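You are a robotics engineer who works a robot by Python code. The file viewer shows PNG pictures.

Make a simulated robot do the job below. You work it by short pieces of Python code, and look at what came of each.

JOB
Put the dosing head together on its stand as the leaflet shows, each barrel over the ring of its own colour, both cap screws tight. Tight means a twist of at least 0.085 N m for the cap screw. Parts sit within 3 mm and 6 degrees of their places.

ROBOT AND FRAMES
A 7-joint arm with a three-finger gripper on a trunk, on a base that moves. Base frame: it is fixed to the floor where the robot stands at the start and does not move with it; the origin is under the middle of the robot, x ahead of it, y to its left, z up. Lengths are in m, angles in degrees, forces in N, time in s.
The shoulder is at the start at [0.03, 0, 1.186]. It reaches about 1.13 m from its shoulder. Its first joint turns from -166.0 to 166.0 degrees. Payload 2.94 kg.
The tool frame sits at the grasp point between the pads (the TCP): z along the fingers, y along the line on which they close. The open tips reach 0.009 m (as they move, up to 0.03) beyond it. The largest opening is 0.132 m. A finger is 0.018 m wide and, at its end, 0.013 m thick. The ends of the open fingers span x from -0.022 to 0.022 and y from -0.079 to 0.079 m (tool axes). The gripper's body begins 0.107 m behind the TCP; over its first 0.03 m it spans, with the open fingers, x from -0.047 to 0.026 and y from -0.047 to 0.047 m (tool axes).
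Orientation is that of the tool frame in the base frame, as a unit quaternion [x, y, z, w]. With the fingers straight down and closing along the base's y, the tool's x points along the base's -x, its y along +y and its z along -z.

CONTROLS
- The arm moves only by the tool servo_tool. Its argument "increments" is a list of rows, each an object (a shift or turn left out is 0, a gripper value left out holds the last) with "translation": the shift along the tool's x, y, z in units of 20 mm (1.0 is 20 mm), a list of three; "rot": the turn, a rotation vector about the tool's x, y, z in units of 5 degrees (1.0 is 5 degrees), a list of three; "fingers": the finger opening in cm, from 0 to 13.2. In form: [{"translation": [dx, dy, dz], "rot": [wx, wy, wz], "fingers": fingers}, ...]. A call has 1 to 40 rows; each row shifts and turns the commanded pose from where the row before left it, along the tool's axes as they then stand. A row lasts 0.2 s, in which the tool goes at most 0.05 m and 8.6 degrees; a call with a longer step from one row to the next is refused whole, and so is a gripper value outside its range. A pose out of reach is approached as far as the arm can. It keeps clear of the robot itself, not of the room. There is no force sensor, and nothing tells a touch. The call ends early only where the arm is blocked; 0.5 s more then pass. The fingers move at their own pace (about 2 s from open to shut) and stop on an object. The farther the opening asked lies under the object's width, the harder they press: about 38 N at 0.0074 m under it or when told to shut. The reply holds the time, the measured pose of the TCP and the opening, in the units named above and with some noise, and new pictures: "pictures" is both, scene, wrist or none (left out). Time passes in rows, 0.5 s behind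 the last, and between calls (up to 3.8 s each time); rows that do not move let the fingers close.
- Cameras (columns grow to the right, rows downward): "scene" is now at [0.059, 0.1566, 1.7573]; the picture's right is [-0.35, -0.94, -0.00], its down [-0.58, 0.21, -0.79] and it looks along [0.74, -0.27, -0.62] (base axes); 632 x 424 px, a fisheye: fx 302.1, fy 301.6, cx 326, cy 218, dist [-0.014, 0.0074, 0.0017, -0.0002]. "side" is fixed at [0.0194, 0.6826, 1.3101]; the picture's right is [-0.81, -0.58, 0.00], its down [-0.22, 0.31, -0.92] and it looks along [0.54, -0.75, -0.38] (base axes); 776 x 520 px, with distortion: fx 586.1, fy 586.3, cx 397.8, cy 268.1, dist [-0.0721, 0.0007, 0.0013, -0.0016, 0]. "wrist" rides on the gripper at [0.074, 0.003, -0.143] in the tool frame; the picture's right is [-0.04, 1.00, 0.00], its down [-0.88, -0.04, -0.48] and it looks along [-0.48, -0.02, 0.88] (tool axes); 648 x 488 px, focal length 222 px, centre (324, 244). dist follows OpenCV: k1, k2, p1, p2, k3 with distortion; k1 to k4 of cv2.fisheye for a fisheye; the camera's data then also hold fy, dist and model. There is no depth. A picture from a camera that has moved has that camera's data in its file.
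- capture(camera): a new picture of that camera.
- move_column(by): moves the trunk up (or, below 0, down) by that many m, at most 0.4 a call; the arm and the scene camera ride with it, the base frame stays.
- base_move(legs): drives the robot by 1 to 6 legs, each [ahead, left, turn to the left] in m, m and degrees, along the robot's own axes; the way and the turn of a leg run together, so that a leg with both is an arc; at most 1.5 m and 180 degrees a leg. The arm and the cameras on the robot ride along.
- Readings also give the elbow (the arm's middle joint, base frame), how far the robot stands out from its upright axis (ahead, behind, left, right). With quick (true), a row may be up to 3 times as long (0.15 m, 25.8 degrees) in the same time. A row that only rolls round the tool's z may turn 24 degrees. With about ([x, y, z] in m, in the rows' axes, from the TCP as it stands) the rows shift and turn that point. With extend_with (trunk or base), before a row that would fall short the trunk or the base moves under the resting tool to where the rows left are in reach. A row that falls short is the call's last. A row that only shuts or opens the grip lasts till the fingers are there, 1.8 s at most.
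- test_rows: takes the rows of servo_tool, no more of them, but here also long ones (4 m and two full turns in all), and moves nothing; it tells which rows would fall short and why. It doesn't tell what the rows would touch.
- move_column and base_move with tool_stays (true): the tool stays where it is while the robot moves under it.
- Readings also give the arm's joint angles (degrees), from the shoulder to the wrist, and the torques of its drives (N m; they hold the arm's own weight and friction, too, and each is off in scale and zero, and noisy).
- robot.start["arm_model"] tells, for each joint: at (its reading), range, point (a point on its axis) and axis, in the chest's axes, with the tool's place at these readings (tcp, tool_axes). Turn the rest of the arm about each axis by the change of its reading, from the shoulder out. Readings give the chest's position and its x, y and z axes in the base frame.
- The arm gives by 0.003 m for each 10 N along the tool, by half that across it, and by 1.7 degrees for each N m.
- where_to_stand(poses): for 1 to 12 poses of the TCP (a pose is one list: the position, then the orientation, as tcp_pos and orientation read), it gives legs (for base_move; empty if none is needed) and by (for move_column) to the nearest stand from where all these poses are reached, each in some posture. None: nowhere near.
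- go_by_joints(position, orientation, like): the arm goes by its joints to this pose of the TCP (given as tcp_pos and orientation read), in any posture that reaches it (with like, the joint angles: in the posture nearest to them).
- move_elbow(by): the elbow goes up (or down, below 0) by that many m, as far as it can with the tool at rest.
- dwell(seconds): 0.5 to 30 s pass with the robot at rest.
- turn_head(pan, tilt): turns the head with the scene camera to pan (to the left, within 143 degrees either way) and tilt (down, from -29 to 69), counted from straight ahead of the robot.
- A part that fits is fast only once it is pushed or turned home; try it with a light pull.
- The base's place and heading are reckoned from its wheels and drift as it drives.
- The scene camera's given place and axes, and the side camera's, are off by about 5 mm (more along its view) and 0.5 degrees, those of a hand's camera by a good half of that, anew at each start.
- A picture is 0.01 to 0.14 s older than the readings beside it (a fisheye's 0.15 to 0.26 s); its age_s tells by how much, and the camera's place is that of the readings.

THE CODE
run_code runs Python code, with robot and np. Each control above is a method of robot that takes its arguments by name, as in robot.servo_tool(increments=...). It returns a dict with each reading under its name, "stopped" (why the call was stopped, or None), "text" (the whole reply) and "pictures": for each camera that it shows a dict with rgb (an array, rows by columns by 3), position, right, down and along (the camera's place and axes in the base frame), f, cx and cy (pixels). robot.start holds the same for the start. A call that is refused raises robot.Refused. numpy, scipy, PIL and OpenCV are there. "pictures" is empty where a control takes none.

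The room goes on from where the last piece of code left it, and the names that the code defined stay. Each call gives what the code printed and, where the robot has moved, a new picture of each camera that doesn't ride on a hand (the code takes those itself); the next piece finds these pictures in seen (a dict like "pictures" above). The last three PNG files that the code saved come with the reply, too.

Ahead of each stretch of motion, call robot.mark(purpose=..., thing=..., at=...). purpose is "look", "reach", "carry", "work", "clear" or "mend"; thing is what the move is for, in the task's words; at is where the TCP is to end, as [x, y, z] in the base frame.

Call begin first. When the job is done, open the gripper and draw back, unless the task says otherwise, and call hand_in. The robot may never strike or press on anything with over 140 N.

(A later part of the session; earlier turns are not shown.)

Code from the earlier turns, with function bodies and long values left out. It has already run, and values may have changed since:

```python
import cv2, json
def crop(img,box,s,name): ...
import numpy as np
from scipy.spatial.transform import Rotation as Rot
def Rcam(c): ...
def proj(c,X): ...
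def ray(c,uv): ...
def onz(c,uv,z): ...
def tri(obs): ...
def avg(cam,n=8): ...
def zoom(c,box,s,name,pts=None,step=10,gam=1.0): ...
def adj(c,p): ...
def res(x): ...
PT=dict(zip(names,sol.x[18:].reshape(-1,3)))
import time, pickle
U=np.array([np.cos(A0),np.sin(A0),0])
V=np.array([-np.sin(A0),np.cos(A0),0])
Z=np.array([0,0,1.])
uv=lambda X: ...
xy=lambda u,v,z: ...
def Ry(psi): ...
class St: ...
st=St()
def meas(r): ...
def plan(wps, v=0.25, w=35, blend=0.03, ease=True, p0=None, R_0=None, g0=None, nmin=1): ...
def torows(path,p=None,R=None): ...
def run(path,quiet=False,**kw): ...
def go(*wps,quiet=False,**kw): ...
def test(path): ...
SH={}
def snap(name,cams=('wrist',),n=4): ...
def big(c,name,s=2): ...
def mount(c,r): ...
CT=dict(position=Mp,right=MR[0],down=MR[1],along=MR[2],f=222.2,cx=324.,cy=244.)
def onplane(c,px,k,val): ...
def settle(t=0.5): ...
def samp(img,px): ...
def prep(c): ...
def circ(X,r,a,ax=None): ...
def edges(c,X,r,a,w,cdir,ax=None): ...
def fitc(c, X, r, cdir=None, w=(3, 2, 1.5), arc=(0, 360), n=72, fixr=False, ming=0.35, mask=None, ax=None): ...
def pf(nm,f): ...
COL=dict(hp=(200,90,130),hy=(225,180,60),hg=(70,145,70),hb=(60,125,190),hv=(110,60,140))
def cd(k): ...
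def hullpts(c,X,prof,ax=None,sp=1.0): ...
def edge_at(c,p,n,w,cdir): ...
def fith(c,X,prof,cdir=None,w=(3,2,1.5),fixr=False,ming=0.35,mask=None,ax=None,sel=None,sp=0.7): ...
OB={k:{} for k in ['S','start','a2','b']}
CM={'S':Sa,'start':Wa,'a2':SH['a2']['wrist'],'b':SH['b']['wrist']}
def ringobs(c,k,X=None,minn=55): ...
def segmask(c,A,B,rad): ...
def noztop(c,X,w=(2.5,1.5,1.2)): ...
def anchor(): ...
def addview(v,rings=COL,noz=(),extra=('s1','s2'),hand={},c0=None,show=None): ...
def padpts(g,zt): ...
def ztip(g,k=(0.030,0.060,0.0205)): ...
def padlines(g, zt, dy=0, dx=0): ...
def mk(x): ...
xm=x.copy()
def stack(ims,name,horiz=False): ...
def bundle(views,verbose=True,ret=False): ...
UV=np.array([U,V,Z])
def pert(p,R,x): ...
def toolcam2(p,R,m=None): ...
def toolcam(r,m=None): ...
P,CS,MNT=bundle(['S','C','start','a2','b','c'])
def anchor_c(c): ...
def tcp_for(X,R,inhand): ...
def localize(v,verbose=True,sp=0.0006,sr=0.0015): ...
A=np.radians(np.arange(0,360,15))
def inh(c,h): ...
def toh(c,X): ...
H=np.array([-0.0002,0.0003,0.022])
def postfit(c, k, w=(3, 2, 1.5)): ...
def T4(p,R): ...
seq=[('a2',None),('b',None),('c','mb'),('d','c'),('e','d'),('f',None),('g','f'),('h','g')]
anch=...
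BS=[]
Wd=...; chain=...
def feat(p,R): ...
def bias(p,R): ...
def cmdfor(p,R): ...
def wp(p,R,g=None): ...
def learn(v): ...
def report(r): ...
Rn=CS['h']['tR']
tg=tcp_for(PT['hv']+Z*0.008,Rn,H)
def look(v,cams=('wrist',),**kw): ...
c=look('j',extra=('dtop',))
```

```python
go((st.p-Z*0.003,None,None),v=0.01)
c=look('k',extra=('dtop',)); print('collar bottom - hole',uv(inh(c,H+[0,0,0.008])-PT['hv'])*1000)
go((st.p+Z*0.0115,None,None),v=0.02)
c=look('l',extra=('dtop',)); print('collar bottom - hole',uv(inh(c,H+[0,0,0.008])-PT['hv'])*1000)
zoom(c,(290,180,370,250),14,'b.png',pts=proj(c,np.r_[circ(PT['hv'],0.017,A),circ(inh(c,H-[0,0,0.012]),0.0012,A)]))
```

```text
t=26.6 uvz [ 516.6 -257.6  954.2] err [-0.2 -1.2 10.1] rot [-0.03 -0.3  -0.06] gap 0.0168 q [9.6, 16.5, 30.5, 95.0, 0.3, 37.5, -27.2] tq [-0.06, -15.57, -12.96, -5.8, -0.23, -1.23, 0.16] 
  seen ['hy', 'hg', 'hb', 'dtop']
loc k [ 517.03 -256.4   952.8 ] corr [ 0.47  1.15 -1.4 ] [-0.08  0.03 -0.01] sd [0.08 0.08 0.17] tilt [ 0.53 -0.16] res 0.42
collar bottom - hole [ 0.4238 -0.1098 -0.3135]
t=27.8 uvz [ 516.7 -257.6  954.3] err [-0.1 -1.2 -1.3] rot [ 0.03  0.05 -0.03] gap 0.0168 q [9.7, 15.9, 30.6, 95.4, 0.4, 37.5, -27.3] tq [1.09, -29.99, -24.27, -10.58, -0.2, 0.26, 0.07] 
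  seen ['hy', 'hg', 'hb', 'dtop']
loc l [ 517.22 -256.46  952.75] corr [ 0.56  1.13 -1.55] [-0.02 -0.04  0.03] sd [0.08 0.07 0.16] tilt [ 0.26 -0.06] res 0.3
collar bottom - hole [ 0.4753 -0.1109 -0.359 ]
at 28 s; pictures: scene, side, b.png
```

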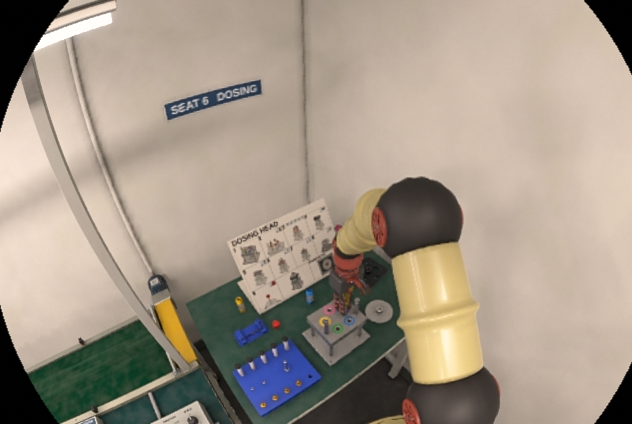

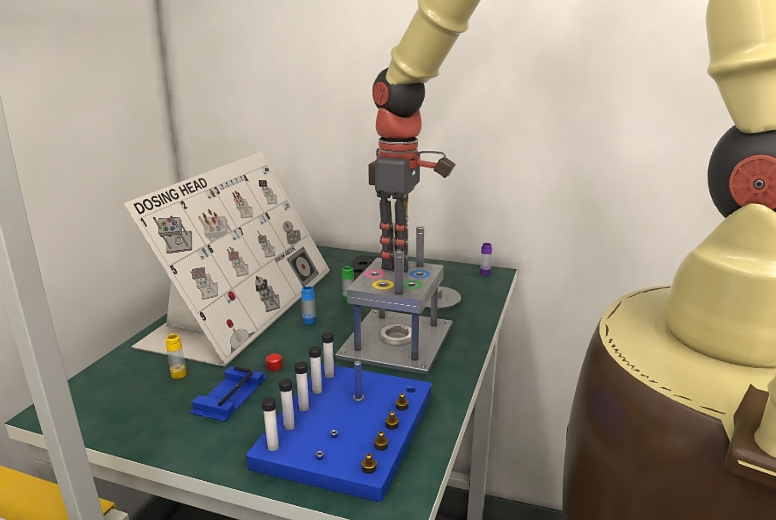

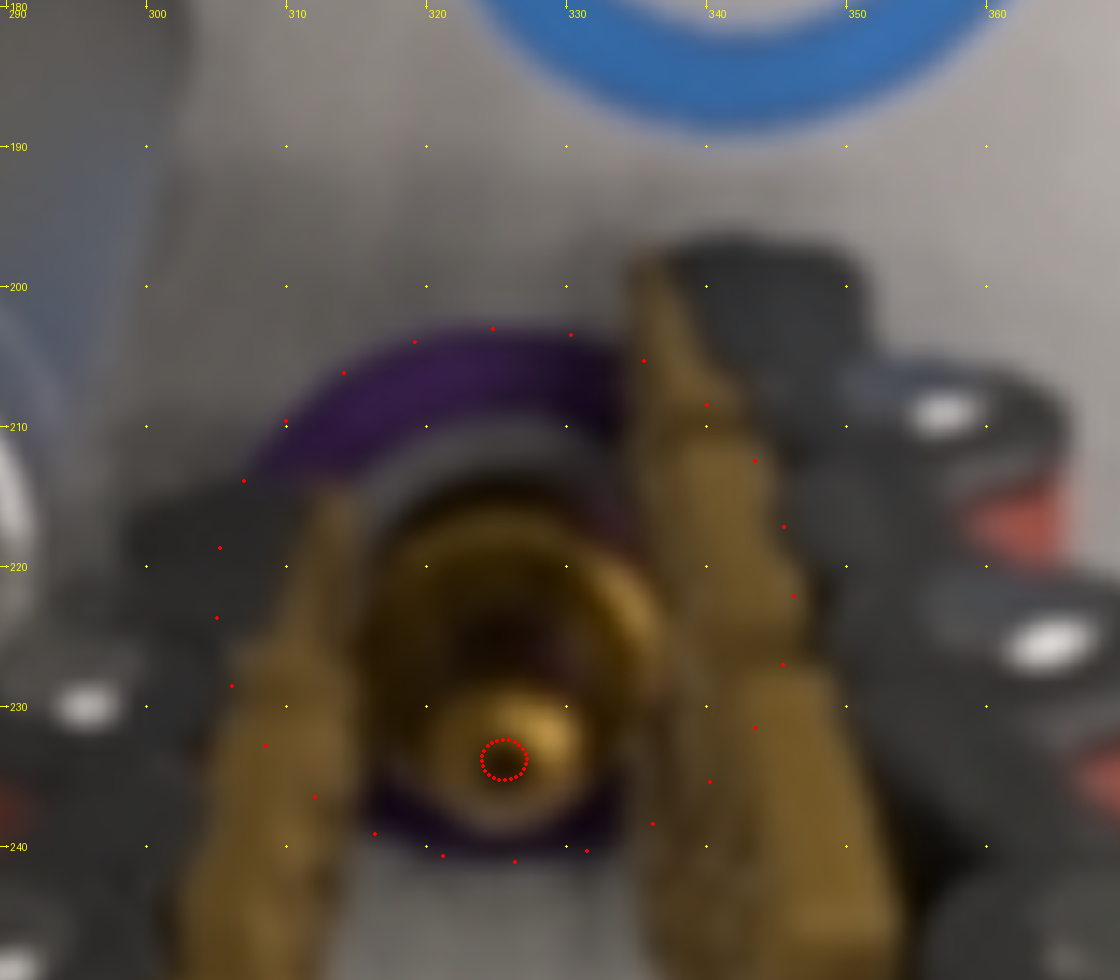

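```python
def boxpts(lo,hi,sp=0.004):
    ax=[np.linspace(a,b,max(2,int(np.ceil((b-a)/sp))+1)) for a,b in zip(lo,hi)]
    G=np.stack(np.meshgrid(*ax,indexing='ij'),-1).reshape(-1,3)
    return G[(np.isclose(G,lo)|np.isclose(G,hi)).any(1)]
def cylpts(r,z0,z1,sp=0.008):
    a=np.linspace(0,2*np.pi,max(12,int(2*np.pi*r/sp)),endpoint=False)
    return np.array([[r*np.cos(t),r*np.sin(t),z] for z in np.linspace(z0,z1,max(2,int((z1-z0)/sp))) for t in a])
ZK=xm[3:6]*1e-3
BODY=np.concatenate([boxpts((-.027,-.047,-.178),(.027,.047,-.105),.008),boxpts((-.047,-.03,-.165),(-.027,.03,-.12),.008),boxpts((.06,-.018,-.18),(.104,.022,-.135),.008),boxpts((.027,-.01,-.185),(.07,.012,-.15),.008),cylpts(.035,-.21,-.178),cylpts(.046,-.27,-.21),cylpts(.053,-.32,-.24)])
_gp={}
def grip_pts(g):
    k=round(g*1000)
    if k not in _gp:
        g=k/1000; zt=ztip(g,ZK); P=[]
        for xc,s in [(.013,1),(-.013,1),(0,-1)]:
            a=boxpts((xc-.009,g/2,zt-.015),(xc+.009,g/2+.013,zt),.003); b=boxpts((xc-.0105,g/2,zt-.078),(xc+.0105,g/2+.018,zt-.015),.004)
            c_=boxpts((xc-.01,-.009,0),(xc+.01,.009,.063),.006); t=c_[:,2]/.063; c_[:,1]+=(g/2+.009)*(1-t)+.028*t; c_[:,2]=(zt-.07)*(1-t)-.103*t
            P.append(np.concatenate([a,b,c_])*[1,s,1])
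        _gp[k]=np.concatenate(P+[BODY])
    return _gp[k]
def sd_cyl(P,X,r,z0,z1):
    a=np.hypot(P[:,0]-X[0],P[:,1]-X[1])-r; b=np.maximum(z0-P[:,2],P[:,2]-z1)
    return np.minimum(np.maximum(a,b),0)+np.hypot(np.maximum(a,0),np.maximum(b,0))
def sd_box(P,c,Ax,h):
    q=np.abs((P-c)@Ax.T)-h; return np.minimum(q.max(1),0)+np.linalg.norm(np.maximum(q,0),axis=1)
def ubox(u0,u1,v0,v1,z0,z1): return ('b',xy((u0+u1)/2,(v0+v1)/2,(z0+z1)/2),UV,np.array([u1-u0,v1-v0,z1-z0])/2)
ZT=0.7995; ZTRAY=0.8215; ZD=PT['hv'][2]
PT['Bp']=xy(0.899,-0.552,0.8686)
ld=uv(PT['lf4']-PT['lf1']); ld[1]=0; Ll=np.linalg.norm(ld); ld/=Ll; la=xy(*ld)
OBS=dict(table=ubox(.345,.965,-.622,.22,.76,ZT),wall=ubox(-1,1.3,-.8,-.64,0,2.5),tray=ubox(.402,.583,-.079,.154,ZT,ZTRAY),deck=ubox(.442,.568,-.296,-.142,ZT,ZD),base=ubox(.424,.585,-.31,-.126,ZT,.808),
 leaflet=('b',(PT['lf1']+PT['lf2']+PT['lf3']+PT['lf4'])/4+U*0.002,np.array([la,V,np.cross(la,V)]),np.array([Ll/2+.002,.213,.004])),lbase=ubox(.746,.93,-.472,-.046,ZT,.804),
 lstrut=ubox(.82,.92,-.40,-.11,ZT,.95),keyrest=ubox(.645,.705,-.045,.075,ZT,.818),
 postL=('c',PT['postL'],.0073,ZD,PT['postL'][2]),postR=('c',PT['postR'],.0073,ZD,PT['postR'][2]),sp=('c',PT['sp'],.005,ZTRAY,PT['sp'][2]),knob=('c',PT['knob'],.0125,ZT,.817),
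 disc=('c',PT['dtop'],.053,ZT,.805),dischub=('c',PT['dtop'],.012,ZT,.821),plate=('c',PT['plate'],.095,ZT,.808),platehub=('c',PT['plate'],.012,ZT,.826))
for i in range(1,6):
    OBS['P%d'%i]=('c',PT['P%d'%i],.0085,ZTRAY,PT['P1'][2])
    if i>1: OBS['N%d'%i]=('c',PT['Nc%d'%i],.009,ZTRAY,.8295); OBS['Ns%d'%i]=('c',PT['Nc%d'%i],.0035,ZTRAY,.8415)
for k in 'ybgvp': OBS['B'+k]=('c',PT['B'+k],.011,ZT,.8686)
for k in ('s1','s2'): OBS[k]=('c',PT[k],.005,ZTRAY,.8275)
def clear1(p,R,g,held=None,skip=()):
    P=grip_pts(g)
    if held is not None: P=np.concatenate([P,held])
    P=P@R.T+p; out={}
    for k,o in OBS.items():
        if k in skip: continue
        out[k]=(sd_cyl(P,*o[1:]) if o[0]=='c' else sd_box(P,*o[1:])).min()
    return out
def clearance(path,held=None,skip=(),g=None,lim=0.012,start=True):
    best={}; path=([(st.p,st.R,st.g)] if start else [])+list(path)
    for i in range(len(path)-1):
        (p0,Ra,g0),(p1,Rb,g1)=path[i],path[i+1]; n=max(1,int(np.ceil(np.linalg.norm(p1-p0)/0.008))); b=bias(p1,Rb); dr=Rot.from_matrix(Ra.T@Rb).as_rotvec()
        for t in (np.arange(n)+1)/n:
            for k,d_ in clear1(p0+(p1-p0)*t+b[:3],Rot.from_rotvec(b[3:]).as_matrix()@Ra@Rot.from_rotvec(dr*t).as_matrix(),(g0+(g1-g0)*t)/100 if g is None else g,held,skip).items():
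                if d_<best.get(k,(9,))[0]: best[k]=(d_,i)
    s={k:(round(v[0]*1000,1),v[1]) for k,v in sorted(best.items(),key=lambda a:a[1]) if v[0]<lim}; print('  clearance',s,'rows',len(path)-1); return s
def placed_nozzle(k): OBS['n'+k]=('c',PT[k],.009,ZD,ZD+.008); OBS['ns'+k]=('c',PT[k],.0035,ZD,ZD+.02)
placed_nozzle('hv')
for k in ['hp','hy','hb','hg']:
    print(k,[(ps,round(min(v for n,v in clear1(PT[k]+Z*0.03,Ry(ps),0.024,skip=('deck',)).items())*1000,1)) for ps in range(-120,121,15)])
q=lambda R:[float(a) for a in Rot.from_matrix(R).as_quat()]
fl=lambda p:[float(a) for a in p]
for ps in (0,-90):
    print(robot.where_to_stand(poses=[fl(PT['Bp']+Z*0.008)+q(Ry(ps)),fl(PT['Bp']+Z*0.1)+q(Ry(ps))])['text'])
```

```text
hp [(-120, np.float64(20.9)), (-105, np.float64(25.6)), (-90, np.float64(20.0)), (-75, np.float64(13.4)), (-60, np.float64(9.9)), (-45, np.float64(10.4)), (-30, np.float64(10.7)), (-15, np.float64(9.7)), (0, np.float64(12.3)), (15, np.float64(18.5)), (30, np.float64(24.5)), (45, np.float64(22.3)), (60, np.float64(16.8)), (75, np.float64(13.0)), (90, np.float64(7.3)), (105, np.float64(4.8)), (120, np.float64(8.3))]
hy [(-120, np.float64(4.0)), (-105, np.float64(2.2)), (-90, np.float64(5.4)), (-75, np.float64(12.8)), (-60, np.float64(18.9)), (-45, np.float64(19.4)), (-30, np.float64(13.1)), (-15, np.float64(8.5)), (0, np.float64(3.9)), (15, np.float64(-3.0)), (30, np.float64(-0.6)), (45, np.float64(3.0)), (60, np.float64(3.9)), (75, np.float64(2.0)), (90, np.float64(-2.4)), (105, np.float64(-0.1)), (120, np.float64(5.9))]
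hb [(-120, np.float64(-4.2)), (-105, np.float64(1.8)), (-90, np.float64(5.8)), (-75, np.float64(5.9)), (-60, np.float64(5.5)), (-45, np.float64(10.9)), (-30, np.float64(9.3)), (-15, np.float64(1.9)), (0, np.float64(-0.8)), (15, np.float64(0.6)), (30, np.float64(-0.6)), (45, np.float64(1.3)), (60, np.float64(8.7)), (75, np.float64(10.9)), (90, np.float64(9.6)), (105, np.float64(11.4)), (120, np.float64(6.1))]
hg [(-120, np.float64(18.4)), (-105, np.float64(11.7)), (-90, np.float64(6.3)), (-75, np.float64(2.3)), (-60, np.float64(-3.7)), (-45, np.float64(-4.0)), (-30, np.float64(-0.3)), (-15, np.float64(1.3)), (0, np.float64(-0.3)), (15, np.float64(-4.1)), (30, np.float64(-3.6)), (45, np.float64(2.4)), (60, np.float64(6.4)), (75, np.float64(11.8)), (90, np.float64(18.5)), (105, np.float64(15.3)), (120, np.float64(9.2))]
legs: [[0.3, -0.225, 0.0]]
by: 0.1
legs: [[0.3, -0.225, 0.0]]
by: 0.1
at 28 s; pictures: scene, side
```

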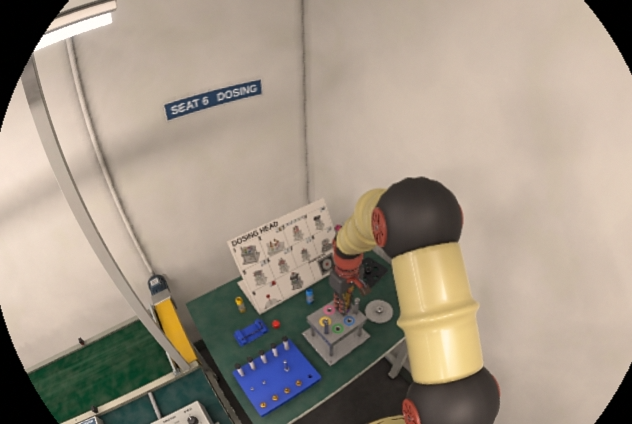

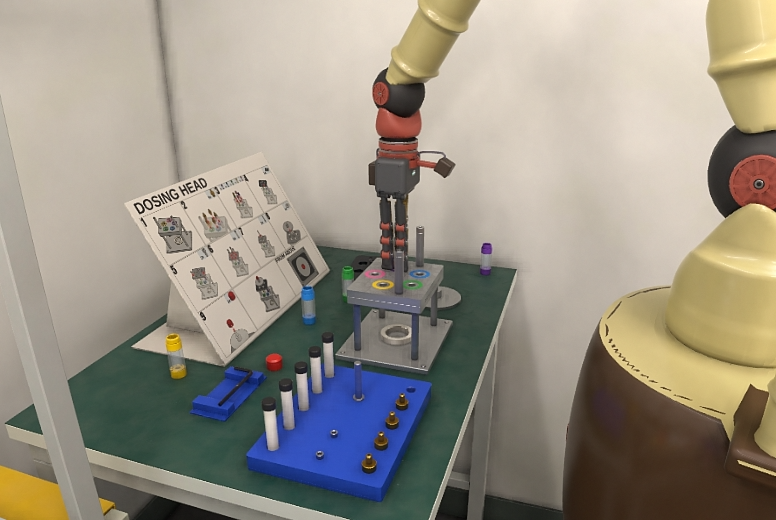

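```python
def occl_free(c,P,g,skip=()):
    # True where the line of sight from the camera to P misses the modelled things and the hand
    ok=np.ones(len(P),bool); t=np.linspace(0.05,0.995,120)
    Q=(c['position']+(P-c['position'])[:,None,:]*t[None,:,None]).reshape(-1,3); far=(np.linalg.norm(P-c['position'],axis=1)[:,None]*(1-t)[None]>0.006).ravel()
    for k,o in OBS.items():
        if k in skip or k in('table','wall','lstrut','plate','keyrest','deck','base','tray','lbase','disc'): continue
        d_=(sd_cyl(Q,*o[1:]) if o[0]=='c' else sd_box(Q,*o[1:])); ok&=~((d_<0.001)&far).reshape(len(P),-1).any(1)
    return ok
_gm={}
def gmask(g):
    k=round(g*1000)
    if k not in _gm:
        m=np.zeros((488,648),np.uint8); cT=adj(CT,MNT); g=k/1000; zt=ztip(g,ZK)
        for xc,s in [(.013,1),(-.013,1),(0,-1)]:
            for lo,hi in [((xc-.009,g/2,zt-.015),(xc+.009,g/2+.013,zt)),((xc-.0105,g/2,zt-.078),(xc+.0105,g/2+.018,zt-.015))]:
                cv2.fillConvexPoly(m,cv2.convexHull(np.int32(np.round(proj(cT,boxpts(lo,hi,1)*[1,s,1])))),1)
            c_=boxpts((xc-.01,-.01,0),(xc+.01,.01,.063),1); t=c_[:,2]/.063; c_[:,1]+=(g/2+.009)*(1-t)+.028*t; c_[:,2]=(zt-.07)*(1-t)-.103*t
            cv2.fillConvexPoly(m,cv2.convexHull(np.int32(np.round(proj(cT,c_*[1,s,1])))),1)
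        cv2.fillPoly(m,[np.int32([[40,488],[110,400],[205,385],[218,369],[432,365],[450,348],[490,350],[525,388],[620,488]])],1)
        _gm[k]=cv2.dilate(m,np.ones((5,5),np.uint8))
    return _gm[k]
# circle landmarks: name -> (radius, colour direction outward, sigma px, own obstacles)
LM={k:(0.0171,cd(k),0.08,()) for k in COL}
LM.update(s1=(0.0052,(-1,-1,0),0.15,('s1',)),s2=(0.0052,(-1,-1,0),0.15,('s2',)),sp=(0.0046,(-1,-1,0),0.2,('sp',)),dtop=(0.0527,(-1,-1,-1),0.12,()))
for i in range(2,6): LM['Nc%d'%i]=(0.0088,(-1,-0.3,0.2),0.18,('N%d'%i,))
def trayhole(k,X,r=0.0063): PT[k]=np.array([X[0],X[1],ZTRAY]); LM[k]=(r,(0,0,1),0.15,())
trayhole('Th1',PT['Nc1'])
HELD=[]   # extra hull points of a held part (tool frame)
def circles(v,c,verbose=False):
    g=SH[v]['r']['finger_gap']; gm=gmask(g).copy(); OB[v]={}; E=[]
    for Hh in HELD: cv2.fillConvexPoly(gm,cv2.convexHull(np.int32(np.round(proj(adj(CT,MNT),Hh)))),1)
    a=np.arange(0,360,5.)
    for k,(r_,cdr,sg,own) in LM.items():
        X=PT[k]
        if (X-c['position'])@c['along']<0.05: continue
        P=circ(X,r_,np.radians(a)); px=proj(c,P); ok=(px[:,0]>4)&(px[:,0]<643)&(px[:,1]>4)&(px[:,1]<483)
        if ok.sum()<40: continue
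        ok[ok]&=gm[np.int32(px[ok,1]+.5),np.int32(px[ok,0]+.5)]==0
        ok&=occl_free(c,P,g,own)
        if X[2]<ZD-0.01:
            t=(ZD-c['position'][2])/(P[:,2]-c['position'][2]); 
            for zz in (ZD,ZD-0.025):
                t=(zz-c['position'][2])/(P[:,2]-c['position'][2]); Q=(c['position']+(P-c['position'])*t[:,None])@UV.T
                ok&=~((Q[:,0]>.44)&(Q[:,0]<.57)&(Q[:,1]>-.298)&(Q[:,1]<-.14))
        if ok.sum()<40: continue
        f=fitc(c,X,r_,cdr,w=(3.5,2,1.5) if r_>0.01 else (2.5,2,1.5),arc=[(t,t+1) for t in a[ok]])
        if verbose: pf(k,f)
        if f and f['n']>=0.8*ok.sum() and f['n']>=38 and f['rms']<(0.14 if r_>0.012 else 0.27) and abs(f['r']-r_)<0.0006:
            OB[v][k]=(f['px'],sg*(72/f['n'])**2); E+=list(f['e'])
    return E
def look(v,cams=('wrist',),show=None,verbose=False,n=4):
    snap(v,cams,n); CM[v]=SH[v]['wrist']; c=toolcam(SH[v]['r']); c['rgb']=CM[v]['rgb']
    circles(v,c); c=localize(v,False); E=circles(v,c,verbose); c=localize(v); print('  seen',list(OB[v]))
    if show: zoom(c,(0,40,648,440),2.2,show,pts=E,step=50)
    return c
def mark(purpose,thing,at): robot.mark(purpose=purpose,thing=thing,at=fl(at))
H=np.array([0.0001,0.00035,0.022])
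def noz_grasp_pose(i,ps): return tcp_for(PT['Nc%d'%i],Ry(ps),H),Ry(ps)
def release(g,dz=0.0,n=3):
    p=st.p+Z*dz; run([(p,st.R,g)]*n,quiet=True)
tg,Rg=noz_grasp_pose(2,0)
mark('clear','first nozzle',CS['l']['tp']+Z*0.04)
release(2.4,-0.0028,2); report(st.last)
pa=plan([(st.p+Z*0.04,None,2.4),wp(xy(0.535,-0.20,1.0),Ry(0),2.5),wp(xy(0.535,-0.11,0.995),Ry(0),2.6),wp(tg+Z*0.075,Rg,2.7),wp(tg+Z*0.022,Rg,2.7)],v=0.2)
clearance(pa)
```

```text
t=28.8 uvz [ 516.1 -258.3  955. ] err [-0.7 -1.9  2.2] rot [ 0.03  0.04 -0.04] gap 0.0237 q [9.7, 16.1, 30.5, 95.3, 0.4, 37.6, -27.4] tq [-0.33, -25.96, -21.32, -9.09, -0.16, -0.18, 0.15] 
  clearance {'nhv': (np.float64(3.3), 0), 'deck': (np.float64(4.5), 0), 'nshv': (np.float64(7.5), 1), 'Ns2': (np.float64(10.4), 12)} rows 13
at 29 s; pictures: scene, side
```

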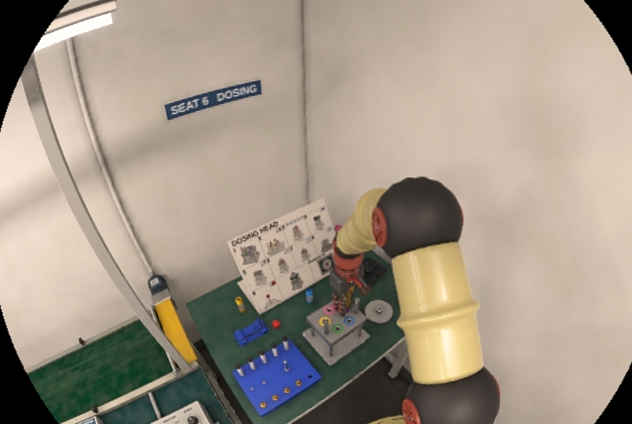

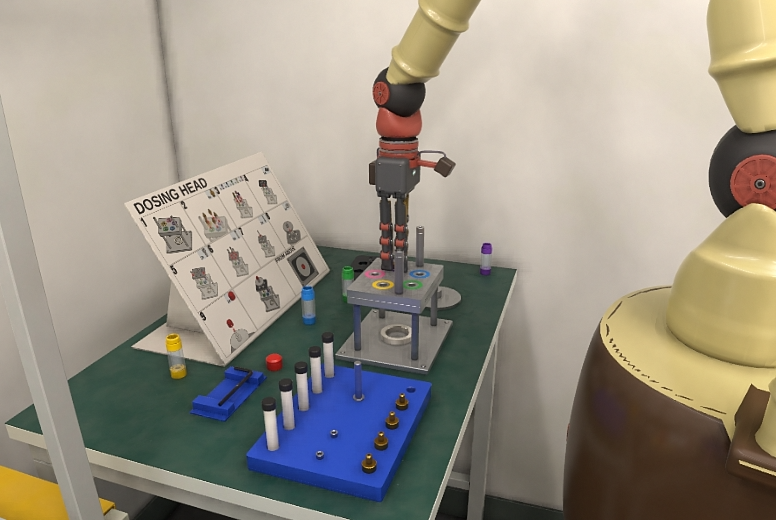

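```python
mark('reach','second nozzle',tg)
run(pa); settle()
c=look('n2a',show='a.png',verbose=True); learn('n2a'); print('part in tool',toh(c,PT['Nc2'])*1000)
```

```text
t=32.0 uvz [428.5  -9.  873.8] err [-0.2 -1.9  0.3] rot [-0.23  0.04 -0.25] gap 0.0255 q [-17.5, 7.2, 42.2, 112.1, -0.5, 18.3, 0.7] tq [0.44, -19.37, -17.93, -5.81, -0.09, -0.1, 0.1] 
t=32.5 uvz [428.6  -9.1 873.8] err [-0.1 -2.   0.3] rot [-0.23  0.04 -0.25] gap 0.0255 q [-17.5, 7.2, 42.1, 112.1, -0.5, 18.3, 0.7] tq [-0.14, -19.85, -18.0, -5.74, -0.14, -0.18, 0.07] 
hg [ 472.18 -194.63  923.11] r=17.32 rms=0.08 n=56 px=[ 29.35 348.98]
s2 [493.3  125.35 827.02] r=5.22 rms=0.21 n=70 px=[459.76 270.39]
sp [493.63  -6.65 880.71] r=5.26 rms=0.19 n=54 px=[330.45 314.29]
Nc2 [428.98  -7.   829.48] r=9.43 rms=0.20 n=53 px=[326.67 216.89]
Nc4 [428.34  81.16 829.47] r=8.74 rms=0.18 n=58 px=[428.06 212.21]
Nc5 [428.15 125.22 829.48] r=8.75 rms=0.23 n=59 px=[479.72 209.96]
Th1 [428.55 -50.84 821.5 ] r=6.44 rms=0.12 n=56 px=[278.76 215.13]
loc n2a [429.04  -8.3  873.1 ] corr [ 0.44  0.8  -0.7 ] [0.08 0.   0.09] sd [0.09 0.22 0.13] tilt [-0.04 -0.15] res 0.44
  seen ['hg', 's2', 'Nc4', 'Nc5', 'Th1']
  off [0.15 1.93 0.88] [-0.21  0.22 -0.03] pred [-0.18  3.11  1.25]
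part in tool [ 0.3954  1.6517 43.6201]
at 33 s; pictures: scene, side, a.png
```

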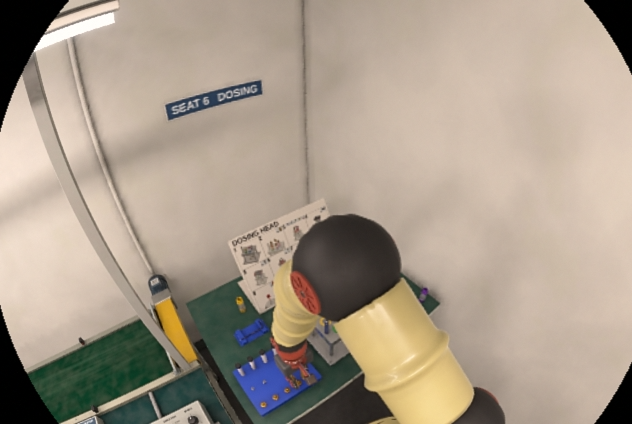

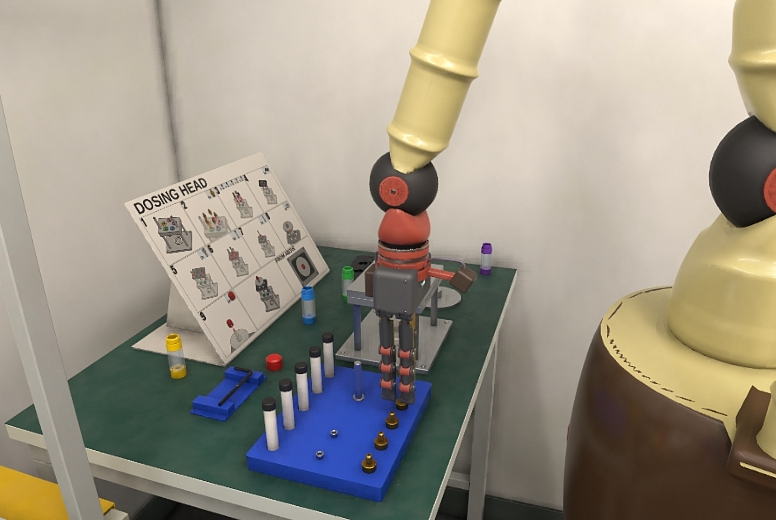

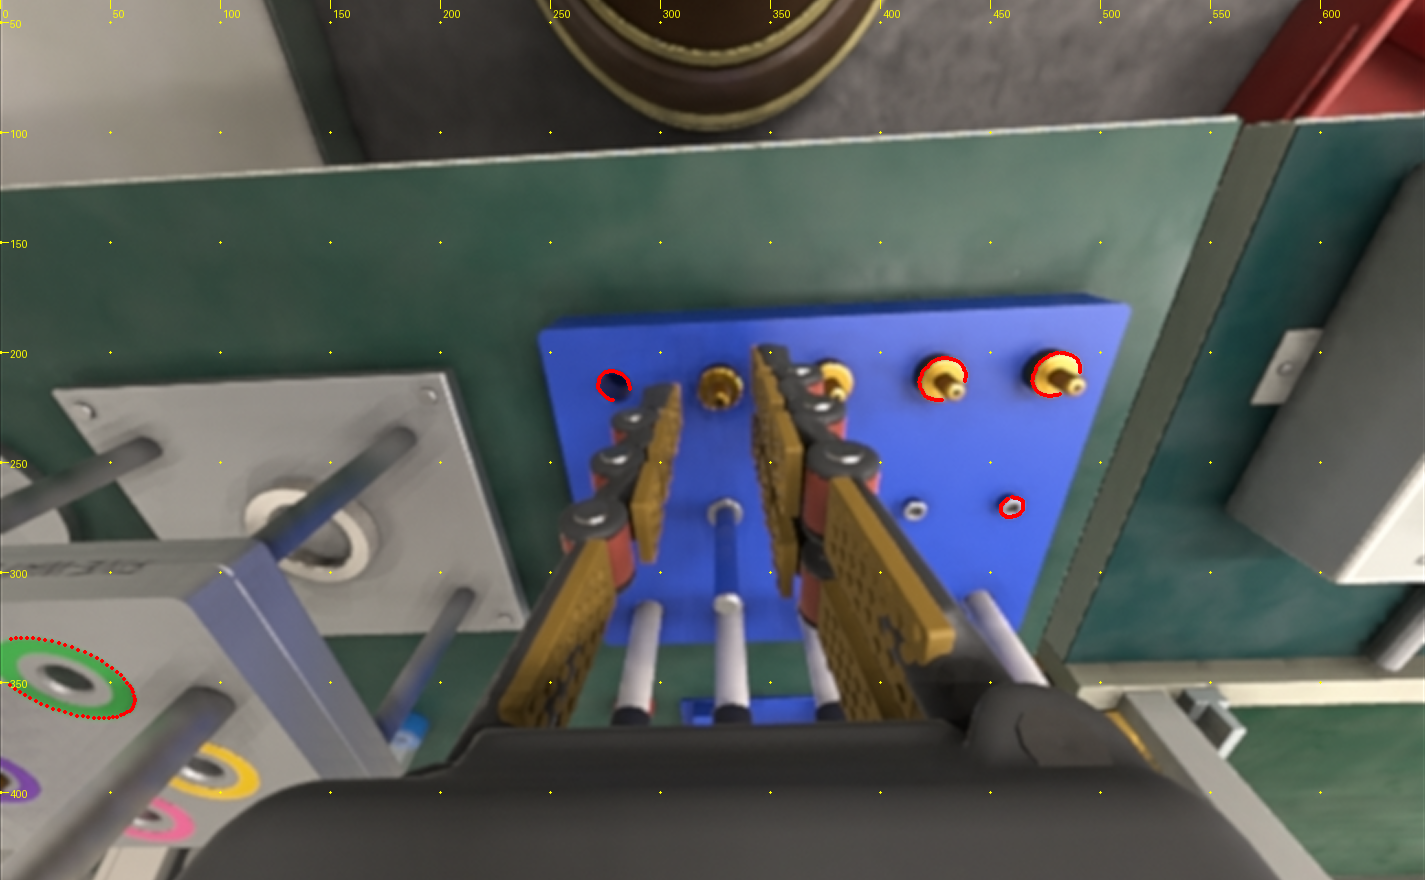

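```python
NOZ=np.concatenate([cylpts(.006,.030,.042,.003),cylpts(.009,.022,.030,.003)])
def grasp_rows(tg,Rg,g_open,g_close,v=0.05,nclose=3):
    pa=plan([wp(tg+Z*0.008,Rg,g_open),wp(tg,Rg,g_open)],v=v); p,R,_=pa[-1]
    return pa+[(p,R,g_close)]*nclose
def noz_pick(i,ps):
    global HH
    tg,Rg=noz_grasp_pose(i,ps)
    for k in ('N%d'%i,'Ns%d'%i): OBS.pop(k,None)
    LM.pop('Nc%d'%i,None)
    pa=grasp_rows(tg,Rg,2.5,0.9); s=clearance(pa,skip=('tray',),lim=0.008); assert all(v[0]>2 for v in s.values())
    run(pa); c=look('n%db'%i); h=toh(c,PT['Nc%d'%i]); print('part in tool',h*1000)
    assert 0.016<st.last['finger_gap']<0.0176
    HH=np.array([H[0],H[1],h[2]]); trayhole('Th%d'%i,PT['Nc%d'%i])
def noz_carry(i,k,ps,via):
    Rp=Ry(ps); tg=tcp_for(PT[k]+Z*0.027,Rp,HH); mark('carry','nozzle to its ring',tg-Z*0.019)
    pa=plan([(st.p+Z*0.035,None,None)]+[wp(xy(*p),Ry(a),None) for p,a in via]+[wp(tg+Z*0.022,Rp),wp(tg,Rp)],v=0.2,blend=0.025)
    s=clearance(pa,held=NOZ,skip=('tray',),g=0.017); assert all(v[0]>3 for v in s.values())
    run(pa); settle(); v='n%dc'%i; c=look(v,show='a.png'); learn(v); print('stub - hole',uv(inh(c,HH+[0,0,0.02])-PT[k])*1000)
    zoom(c,(295,190,360,250),12,'b.png',pts=proj(c,np.r_[circ(PT[k],0.017,A),circ(inh(c,HH-[0,0,0.012]),0.0012,A)]))
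HELD=[NOZ]
noz_pick(2,0)
noz_carry(2,'hp',0,[((0.44,-0.03,0.93),0),((0.53,-0.10,0.995),0),((0.545,-0.18,0.995),0)])
```

```text
clearance {} rows 8
t=34.9 uvz [428.  -7. 853.] err [-0.7  0.1  1.5] rot [ 0.02  0.11 -0.14] gap 0.0168 q [-17.6, 9.5, 43.4, 110.8, 0.4, 16.1, -0.2] tq [-0.15, -20.49, -17.88, -5.36, -0.18, -0.14, 0.13] 
loc n2b [429.09  -6.79 853.  ] corr [ 1.09  0.23 -0.  ] [-0.01 -0.02  0.04] sd [0.16 0.14 0.21] tilt [-0.1   0.01] res 0.34
  seen ['s2', 'Nc4', 'Nc5', 'Th1']
part in tool [ 0.4317  0.0251 23.519 ]
  clearance {'deck': (np.float64(8.5), 10)} rows 11
t=37.6 uvz [ 542.4 -216.8  975.7] err [-2.3  1.5  2.1] rot [-0.11  0.02 -0.14] gap 0.0168 q [4.7, 15.3, 29.7, 93.8, 0.1, 41.0, -22.2] tq [-0.17, -26.42, -21.51, -9.55, -0.16, -0.25, 0.14] 
t=38.1 uvz [ 542.4 -216.8  975.4] err [-2.3  1.5  1.8] rot [ 0.02  0.11 -0.14] gap 0.0168 q [4.7, 15.3, 29.7, 93.8, 0.2, 41.0, -22.2] tq [-0.08, -26.66, -21.92, -9.4, -0.07, -0.17, 0.07] 
loc n2c [ 544.07 -216.77  975.27] corr [ 1.67  0.07 -0.13] [0.1  0.07 0.05] sd [0.08 0.07 0.17] tilt [-0.19  0.11] res 0.94
  seen ['hy', 'hg', 'hb', 'hv', 's1', 's2', 'sp', 'dtop', 'Nc3', 'Nc4', 'Th1', 'Th2']
  off [-0.56  3.5   2.82] [ 0.07  0.18 -0.08] pred [0.09 1.97 1.17]
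stub - hole [-0.8044  1.6158  8.6413]
at 38 s; pictures: scene, side, a.png, b.png
```

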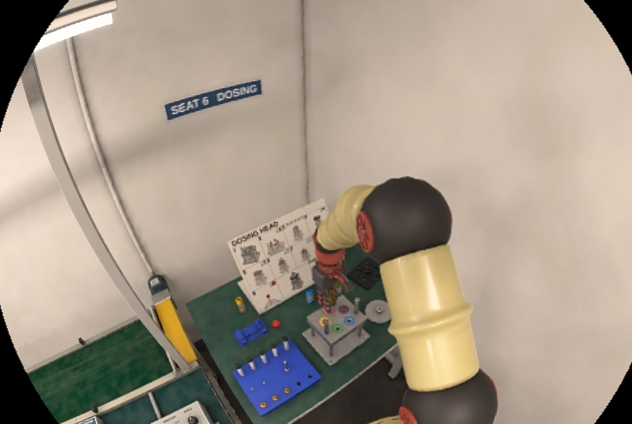

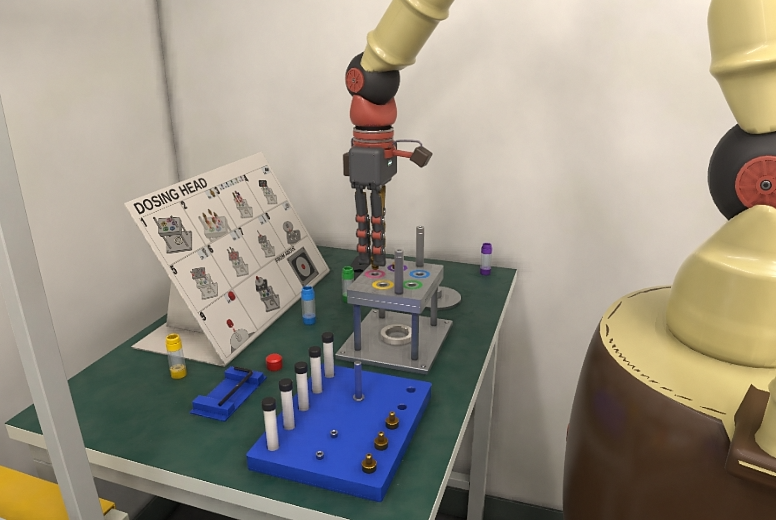

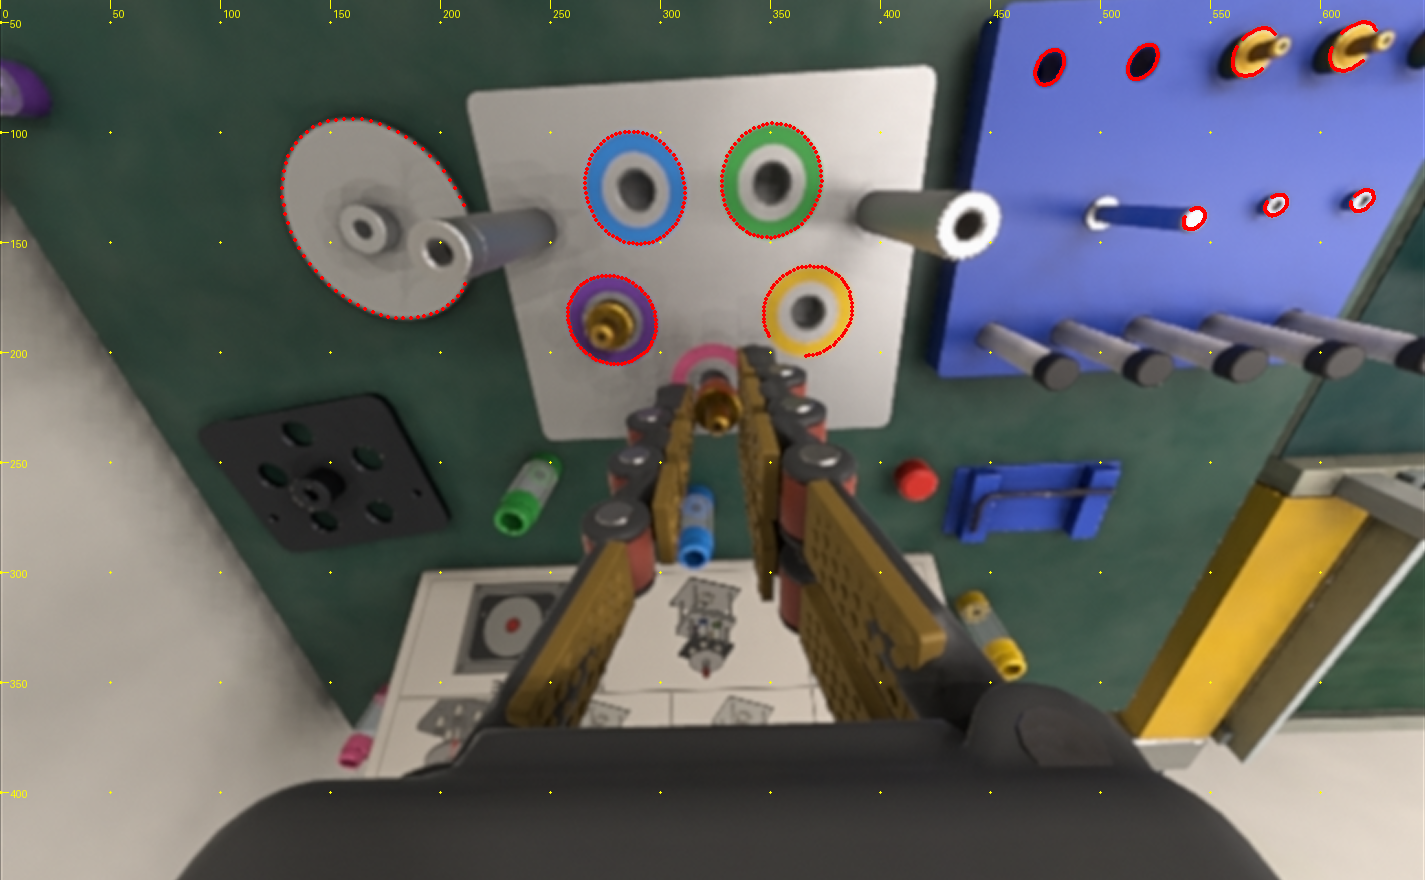

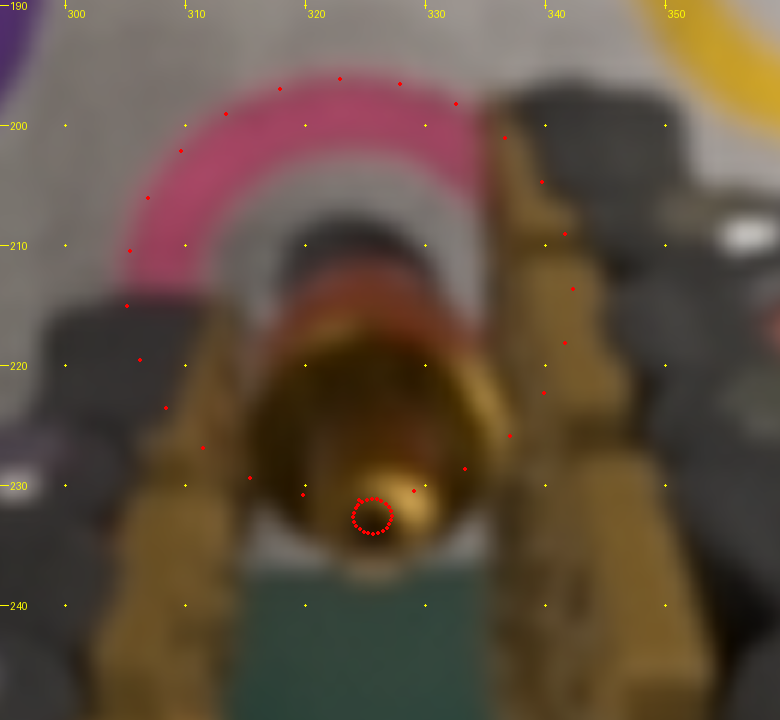

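```python
def insert(X,hin,Rp,engage,press,name,thing,pull=0.0028,tol=0.0008,lead=0.002,mouth=0.012,vv=0.02,show=True):
    # X: where the in-hand point hin is to end; mouth: height of first contact above that
    tg=tcp_for(X,Rp,hin); mark('work',thing,tg)
    run(plan([wp(tg+Z*(mouth+lead),Rp),wp(tg+Z*engage,Rp)],v=vv,blend=0.002))
    c=look(name+'1'); e=uv(inh(c,hin)-X); print('part - place',e*1000)
    assert e[2]<engage+0.0025 and np.hypot(*e[:2])<0.0015,'not in'
    # carry on from here, relieving the side load
    side=(c['tp']-st.p-bias(st.p,st.R)[:3])*[1,1,0]*0.5
    q_,Q_,_=wp(tg-Z*press,Rp); run(plan([(q_+side,Q_,None)],v=vv))
    c=look(name+'2'); e=uv(inh(c,hin)-X); print('pressed: part - place',e*1000); z2=c['tp'][2]
    assert abs(e[2])<tol,'not home'
    if pull:
        run(plan([(st.p+Z*(press+e[2]+pull),None,None)],v=0.03))
        c=look(name+'3'); e=uv(inh(c,hin)-X); print('pulled: part - place',e*1000)
        assert c['tp'][2]-z2<0.0007,'came loose'
    return c
c=insert(PT['hp']+Z*0.008,HH,Ry(0),0.006,0.008,'n2d','nozzle into the pink ring')
zoom(c,(295,190,360,250),12,'b.png',pts=proj(c,np.r_[circ(PT['hp'],0.017,A),circ(inh(c,HH-[0,0,0.012]),0.0012,A)]))
```

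```text
t=39.5 uvz [ 544.7 -218.1  962.1] err [-0.   0.2  1.5] rot [-0.02 -0.11 -0.01] gap 0.0168 q [4.7, 16.5, 30.3, 93.4, 0.0, 39.6, -22.1] tq [0.42, -24.18, -20.96, -9.82, -0.29, -0.87, 0.12] 
loc n2d1 [ 544.95 -218.27  961.85] corr [ 0.22 -0.18 -0.25] [-0.01  0.13 -0.04] sd [0.07 0.06 0.17] tilt [-0.02 -0.03] res 1.02
  seen ['hy', 'hg', 'hb', 'hv', 'sp', 'dtop', 'Nc3', 'Th1', 'Th2']
part - place [0.2111 0.0088 7.2267]
t=40.8 uvz [ 544.2 -219.1  952.9] err [-0.6 -0.8  6.3] rot [-0.    0.   -0.01] gap 0.0168 q [4.7, 17.4, 30.6, 92.9, -0.1, 38.9, -22.0] tq [0.06, -19.12, -16.92, -8.49, -0.33, -2.1, 0.1] 
loc n2d2 [ 545.03 -218.34  953.67] corr [0.82 0.74 0.77] [-0.02  0.09 -0.07] sd [0.06 0.06 0.16] tilt [-0.09 -0.02] res 0.87
  seen ['hy', 'hg', 'hb', 'hv', 'sp', 'dtop', 'Nc3', 'Th1', 'Th2']
pressed: part - place [ 0.2642 -0.0575 -0.96  ]
Traceback (most recent call last):
  File "code35", line 18, in <module>
    c=insert(PT['hp']+Z*0.008,HH,Ry(0),0.006,0.008,'n2d','nozzle into the pink ring')
  File "code35", line 12, in insert
    assert abs(e[2])<tol,'not home'
           ^^^^^^^^^^^^^
AssertionError: not home
at 41 s; pictures: scene, side
```

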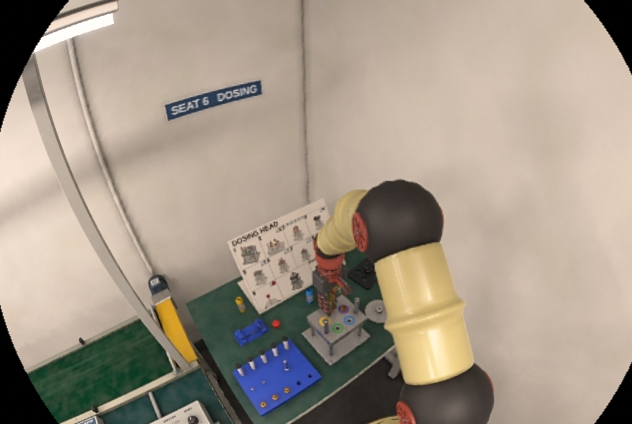

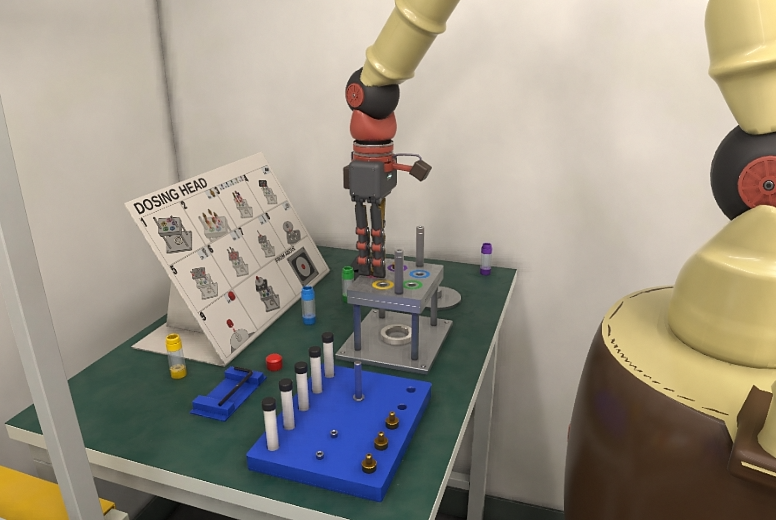

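```python
def pulltest(name,X,hin,dz,z2):
    run(plan([(st.p+Z*dz,None,None)],v=0.03))
    c=look(name); e=uv(inh(c,hin)-X); print('pulled: part - place',e*1000, 'rose',(c['tp'][2]-z2)*1000); return c
c=pulltest('n2d3',PT['hp']+Z*0.008,HH,0.008-0.001+0.0028,CS['n2d2']['tp'][2])
zoom(c,(295,190,360,250),12,'b.png',pts=proj(c,np.r_[circ(PT['hp'],0.017,A),circ(inh(c,HH-[0,0,0.012]),0.0012,A)]))
VW=['S','C','start','a2','b','c','d','f','g','h','n2a','n2c','n2d1']
t0=time.time(); P,cs,m=bundle(VW); print(time.time()-t0)
for n in sorted(P): 
    if n in LM or n.startswith('post'): print(n,np.round(uv(P[n])*1000,2),np.round(uv(P[n]-PT[n])*1000,2))
```

```text
t=41.8 uvz [ 544.2 -219.1  952.9] err [-0.7 -0.8 -3.5] rot [0.   0.01 0.  ] gap 0.0168 q [4.7, 16.8, 30.7, 93.4, -0.1, 38.7, -22.0] tq [0.63, -29.02, -25.02, -11.91, -0.21, -0.39, 0.06] 
loc n2d3 [ 545.02 -218.34  953.66] corr [0.81 0.74 0.76] [-0.05  0.09 -0.06] sd [0.06 0.05 0.16] tilt [-0.09 -0.05] res 0.89
  seen ['hy', 'hg', 'hb', 'hv', 'sp', 'dtop', 'Nc3', 'Th1', 'Th2']
pulled: part - place [ 0.2532 -0.0699 -0.9712] rose -0.011083885635088109
cost 76.5822310130097 552 mount [-0.92   -0.2149  3.5941] [ 0.0166 -0.096  -0.2049] [ 0.0722  0.0025 -0.1397]
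  S [ 0.56 -2.76 -0.02] [ 0.08   0.247 -0.045]
  C [ 0.5   2.51 12.59] [-0.415  0.156  0.319]
  start [0.24 0.68 0.29] [ 0.086 -0.061 -0.005]
  a2 [-0.55 -0.13  0.14] [-0.052  0.002 -0.104]
  b [-0.13 -1.32 -0.06] [ 0.056 -0.017 -0.04 ]
  c [-0.57 -0.09  0.14] [ 0.001 -0.011  0.107]
  d [ 0.27  1.02 -0.21] [-0.069  0.017 -0.026]
  f [-0.45 -0.47 -0.21] [-0.037  0.007 -0.007]
  g [ 0.08  0.31 -0.22] [-0.06  -0.002  0.039]
  h [0.69 0.03 0.31] [-0.049 -0.01   0.033]
  n2a [ 0.12  0.47 -0.38] [ 0.061 -0.011  0.026]
  n2c [ 1.04 -0.16  0.15] [ 0.116 -0.003  0.043]
  n2d1 [-0.39 -0.38  0.06] [-0.034  0.074 -0.061]
22.373183488845825
Nc3 [427.83  36.44 830.04] [-0.5  -0.75  0.56]
Nc4 [427.76  80.41 830.04] [-0.43 -0.8   0.57]
Nc5 [427.63 124.33 830.05] [-0.43 -0.85  0.57]
Th1 [428.19 -51.46 821.47] [-0.61 -0.48 -0.03]
Th2 [427.87  -6.63 820.15] [-0.75  0.13 -1.35]
dtop [ 484.1  -409.09  804.86] [-1.02  0.14  0.89]
hb [ 471.57 -242.01  923.62] [-0.73 -0.34  0.52]
hg [ 471.44 -194.97  923.66] [-0.74 -0.36  0.54]
hp [ 543.87 -218.32  923.64] [-0.76 -0.38  0.53]
hv [ 516.31 -256.44  923.63] [-0.78 -0.36  0.52]
hy [ 516.15 -180.34  923.64] [-0.73 -0.38  0.54]
postL [ 481.49 -158.15  994.9 ] [-0.67 -0.48  0.4 ]
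postR [ 481.76 -278.4   994.9 ] [-0.75 -0.25  0.4 ]
s1 [492.85  80.55 827.54] [-0.53 -0.86  0.51]
s2 [492.81 124.53 827.55] [-0.56 -0.84  0.52]
sp [492.88  -7.27 881.26] [-0.79 -0.81  0.55]
at 42 s; pictures: scene, side, b.png
```

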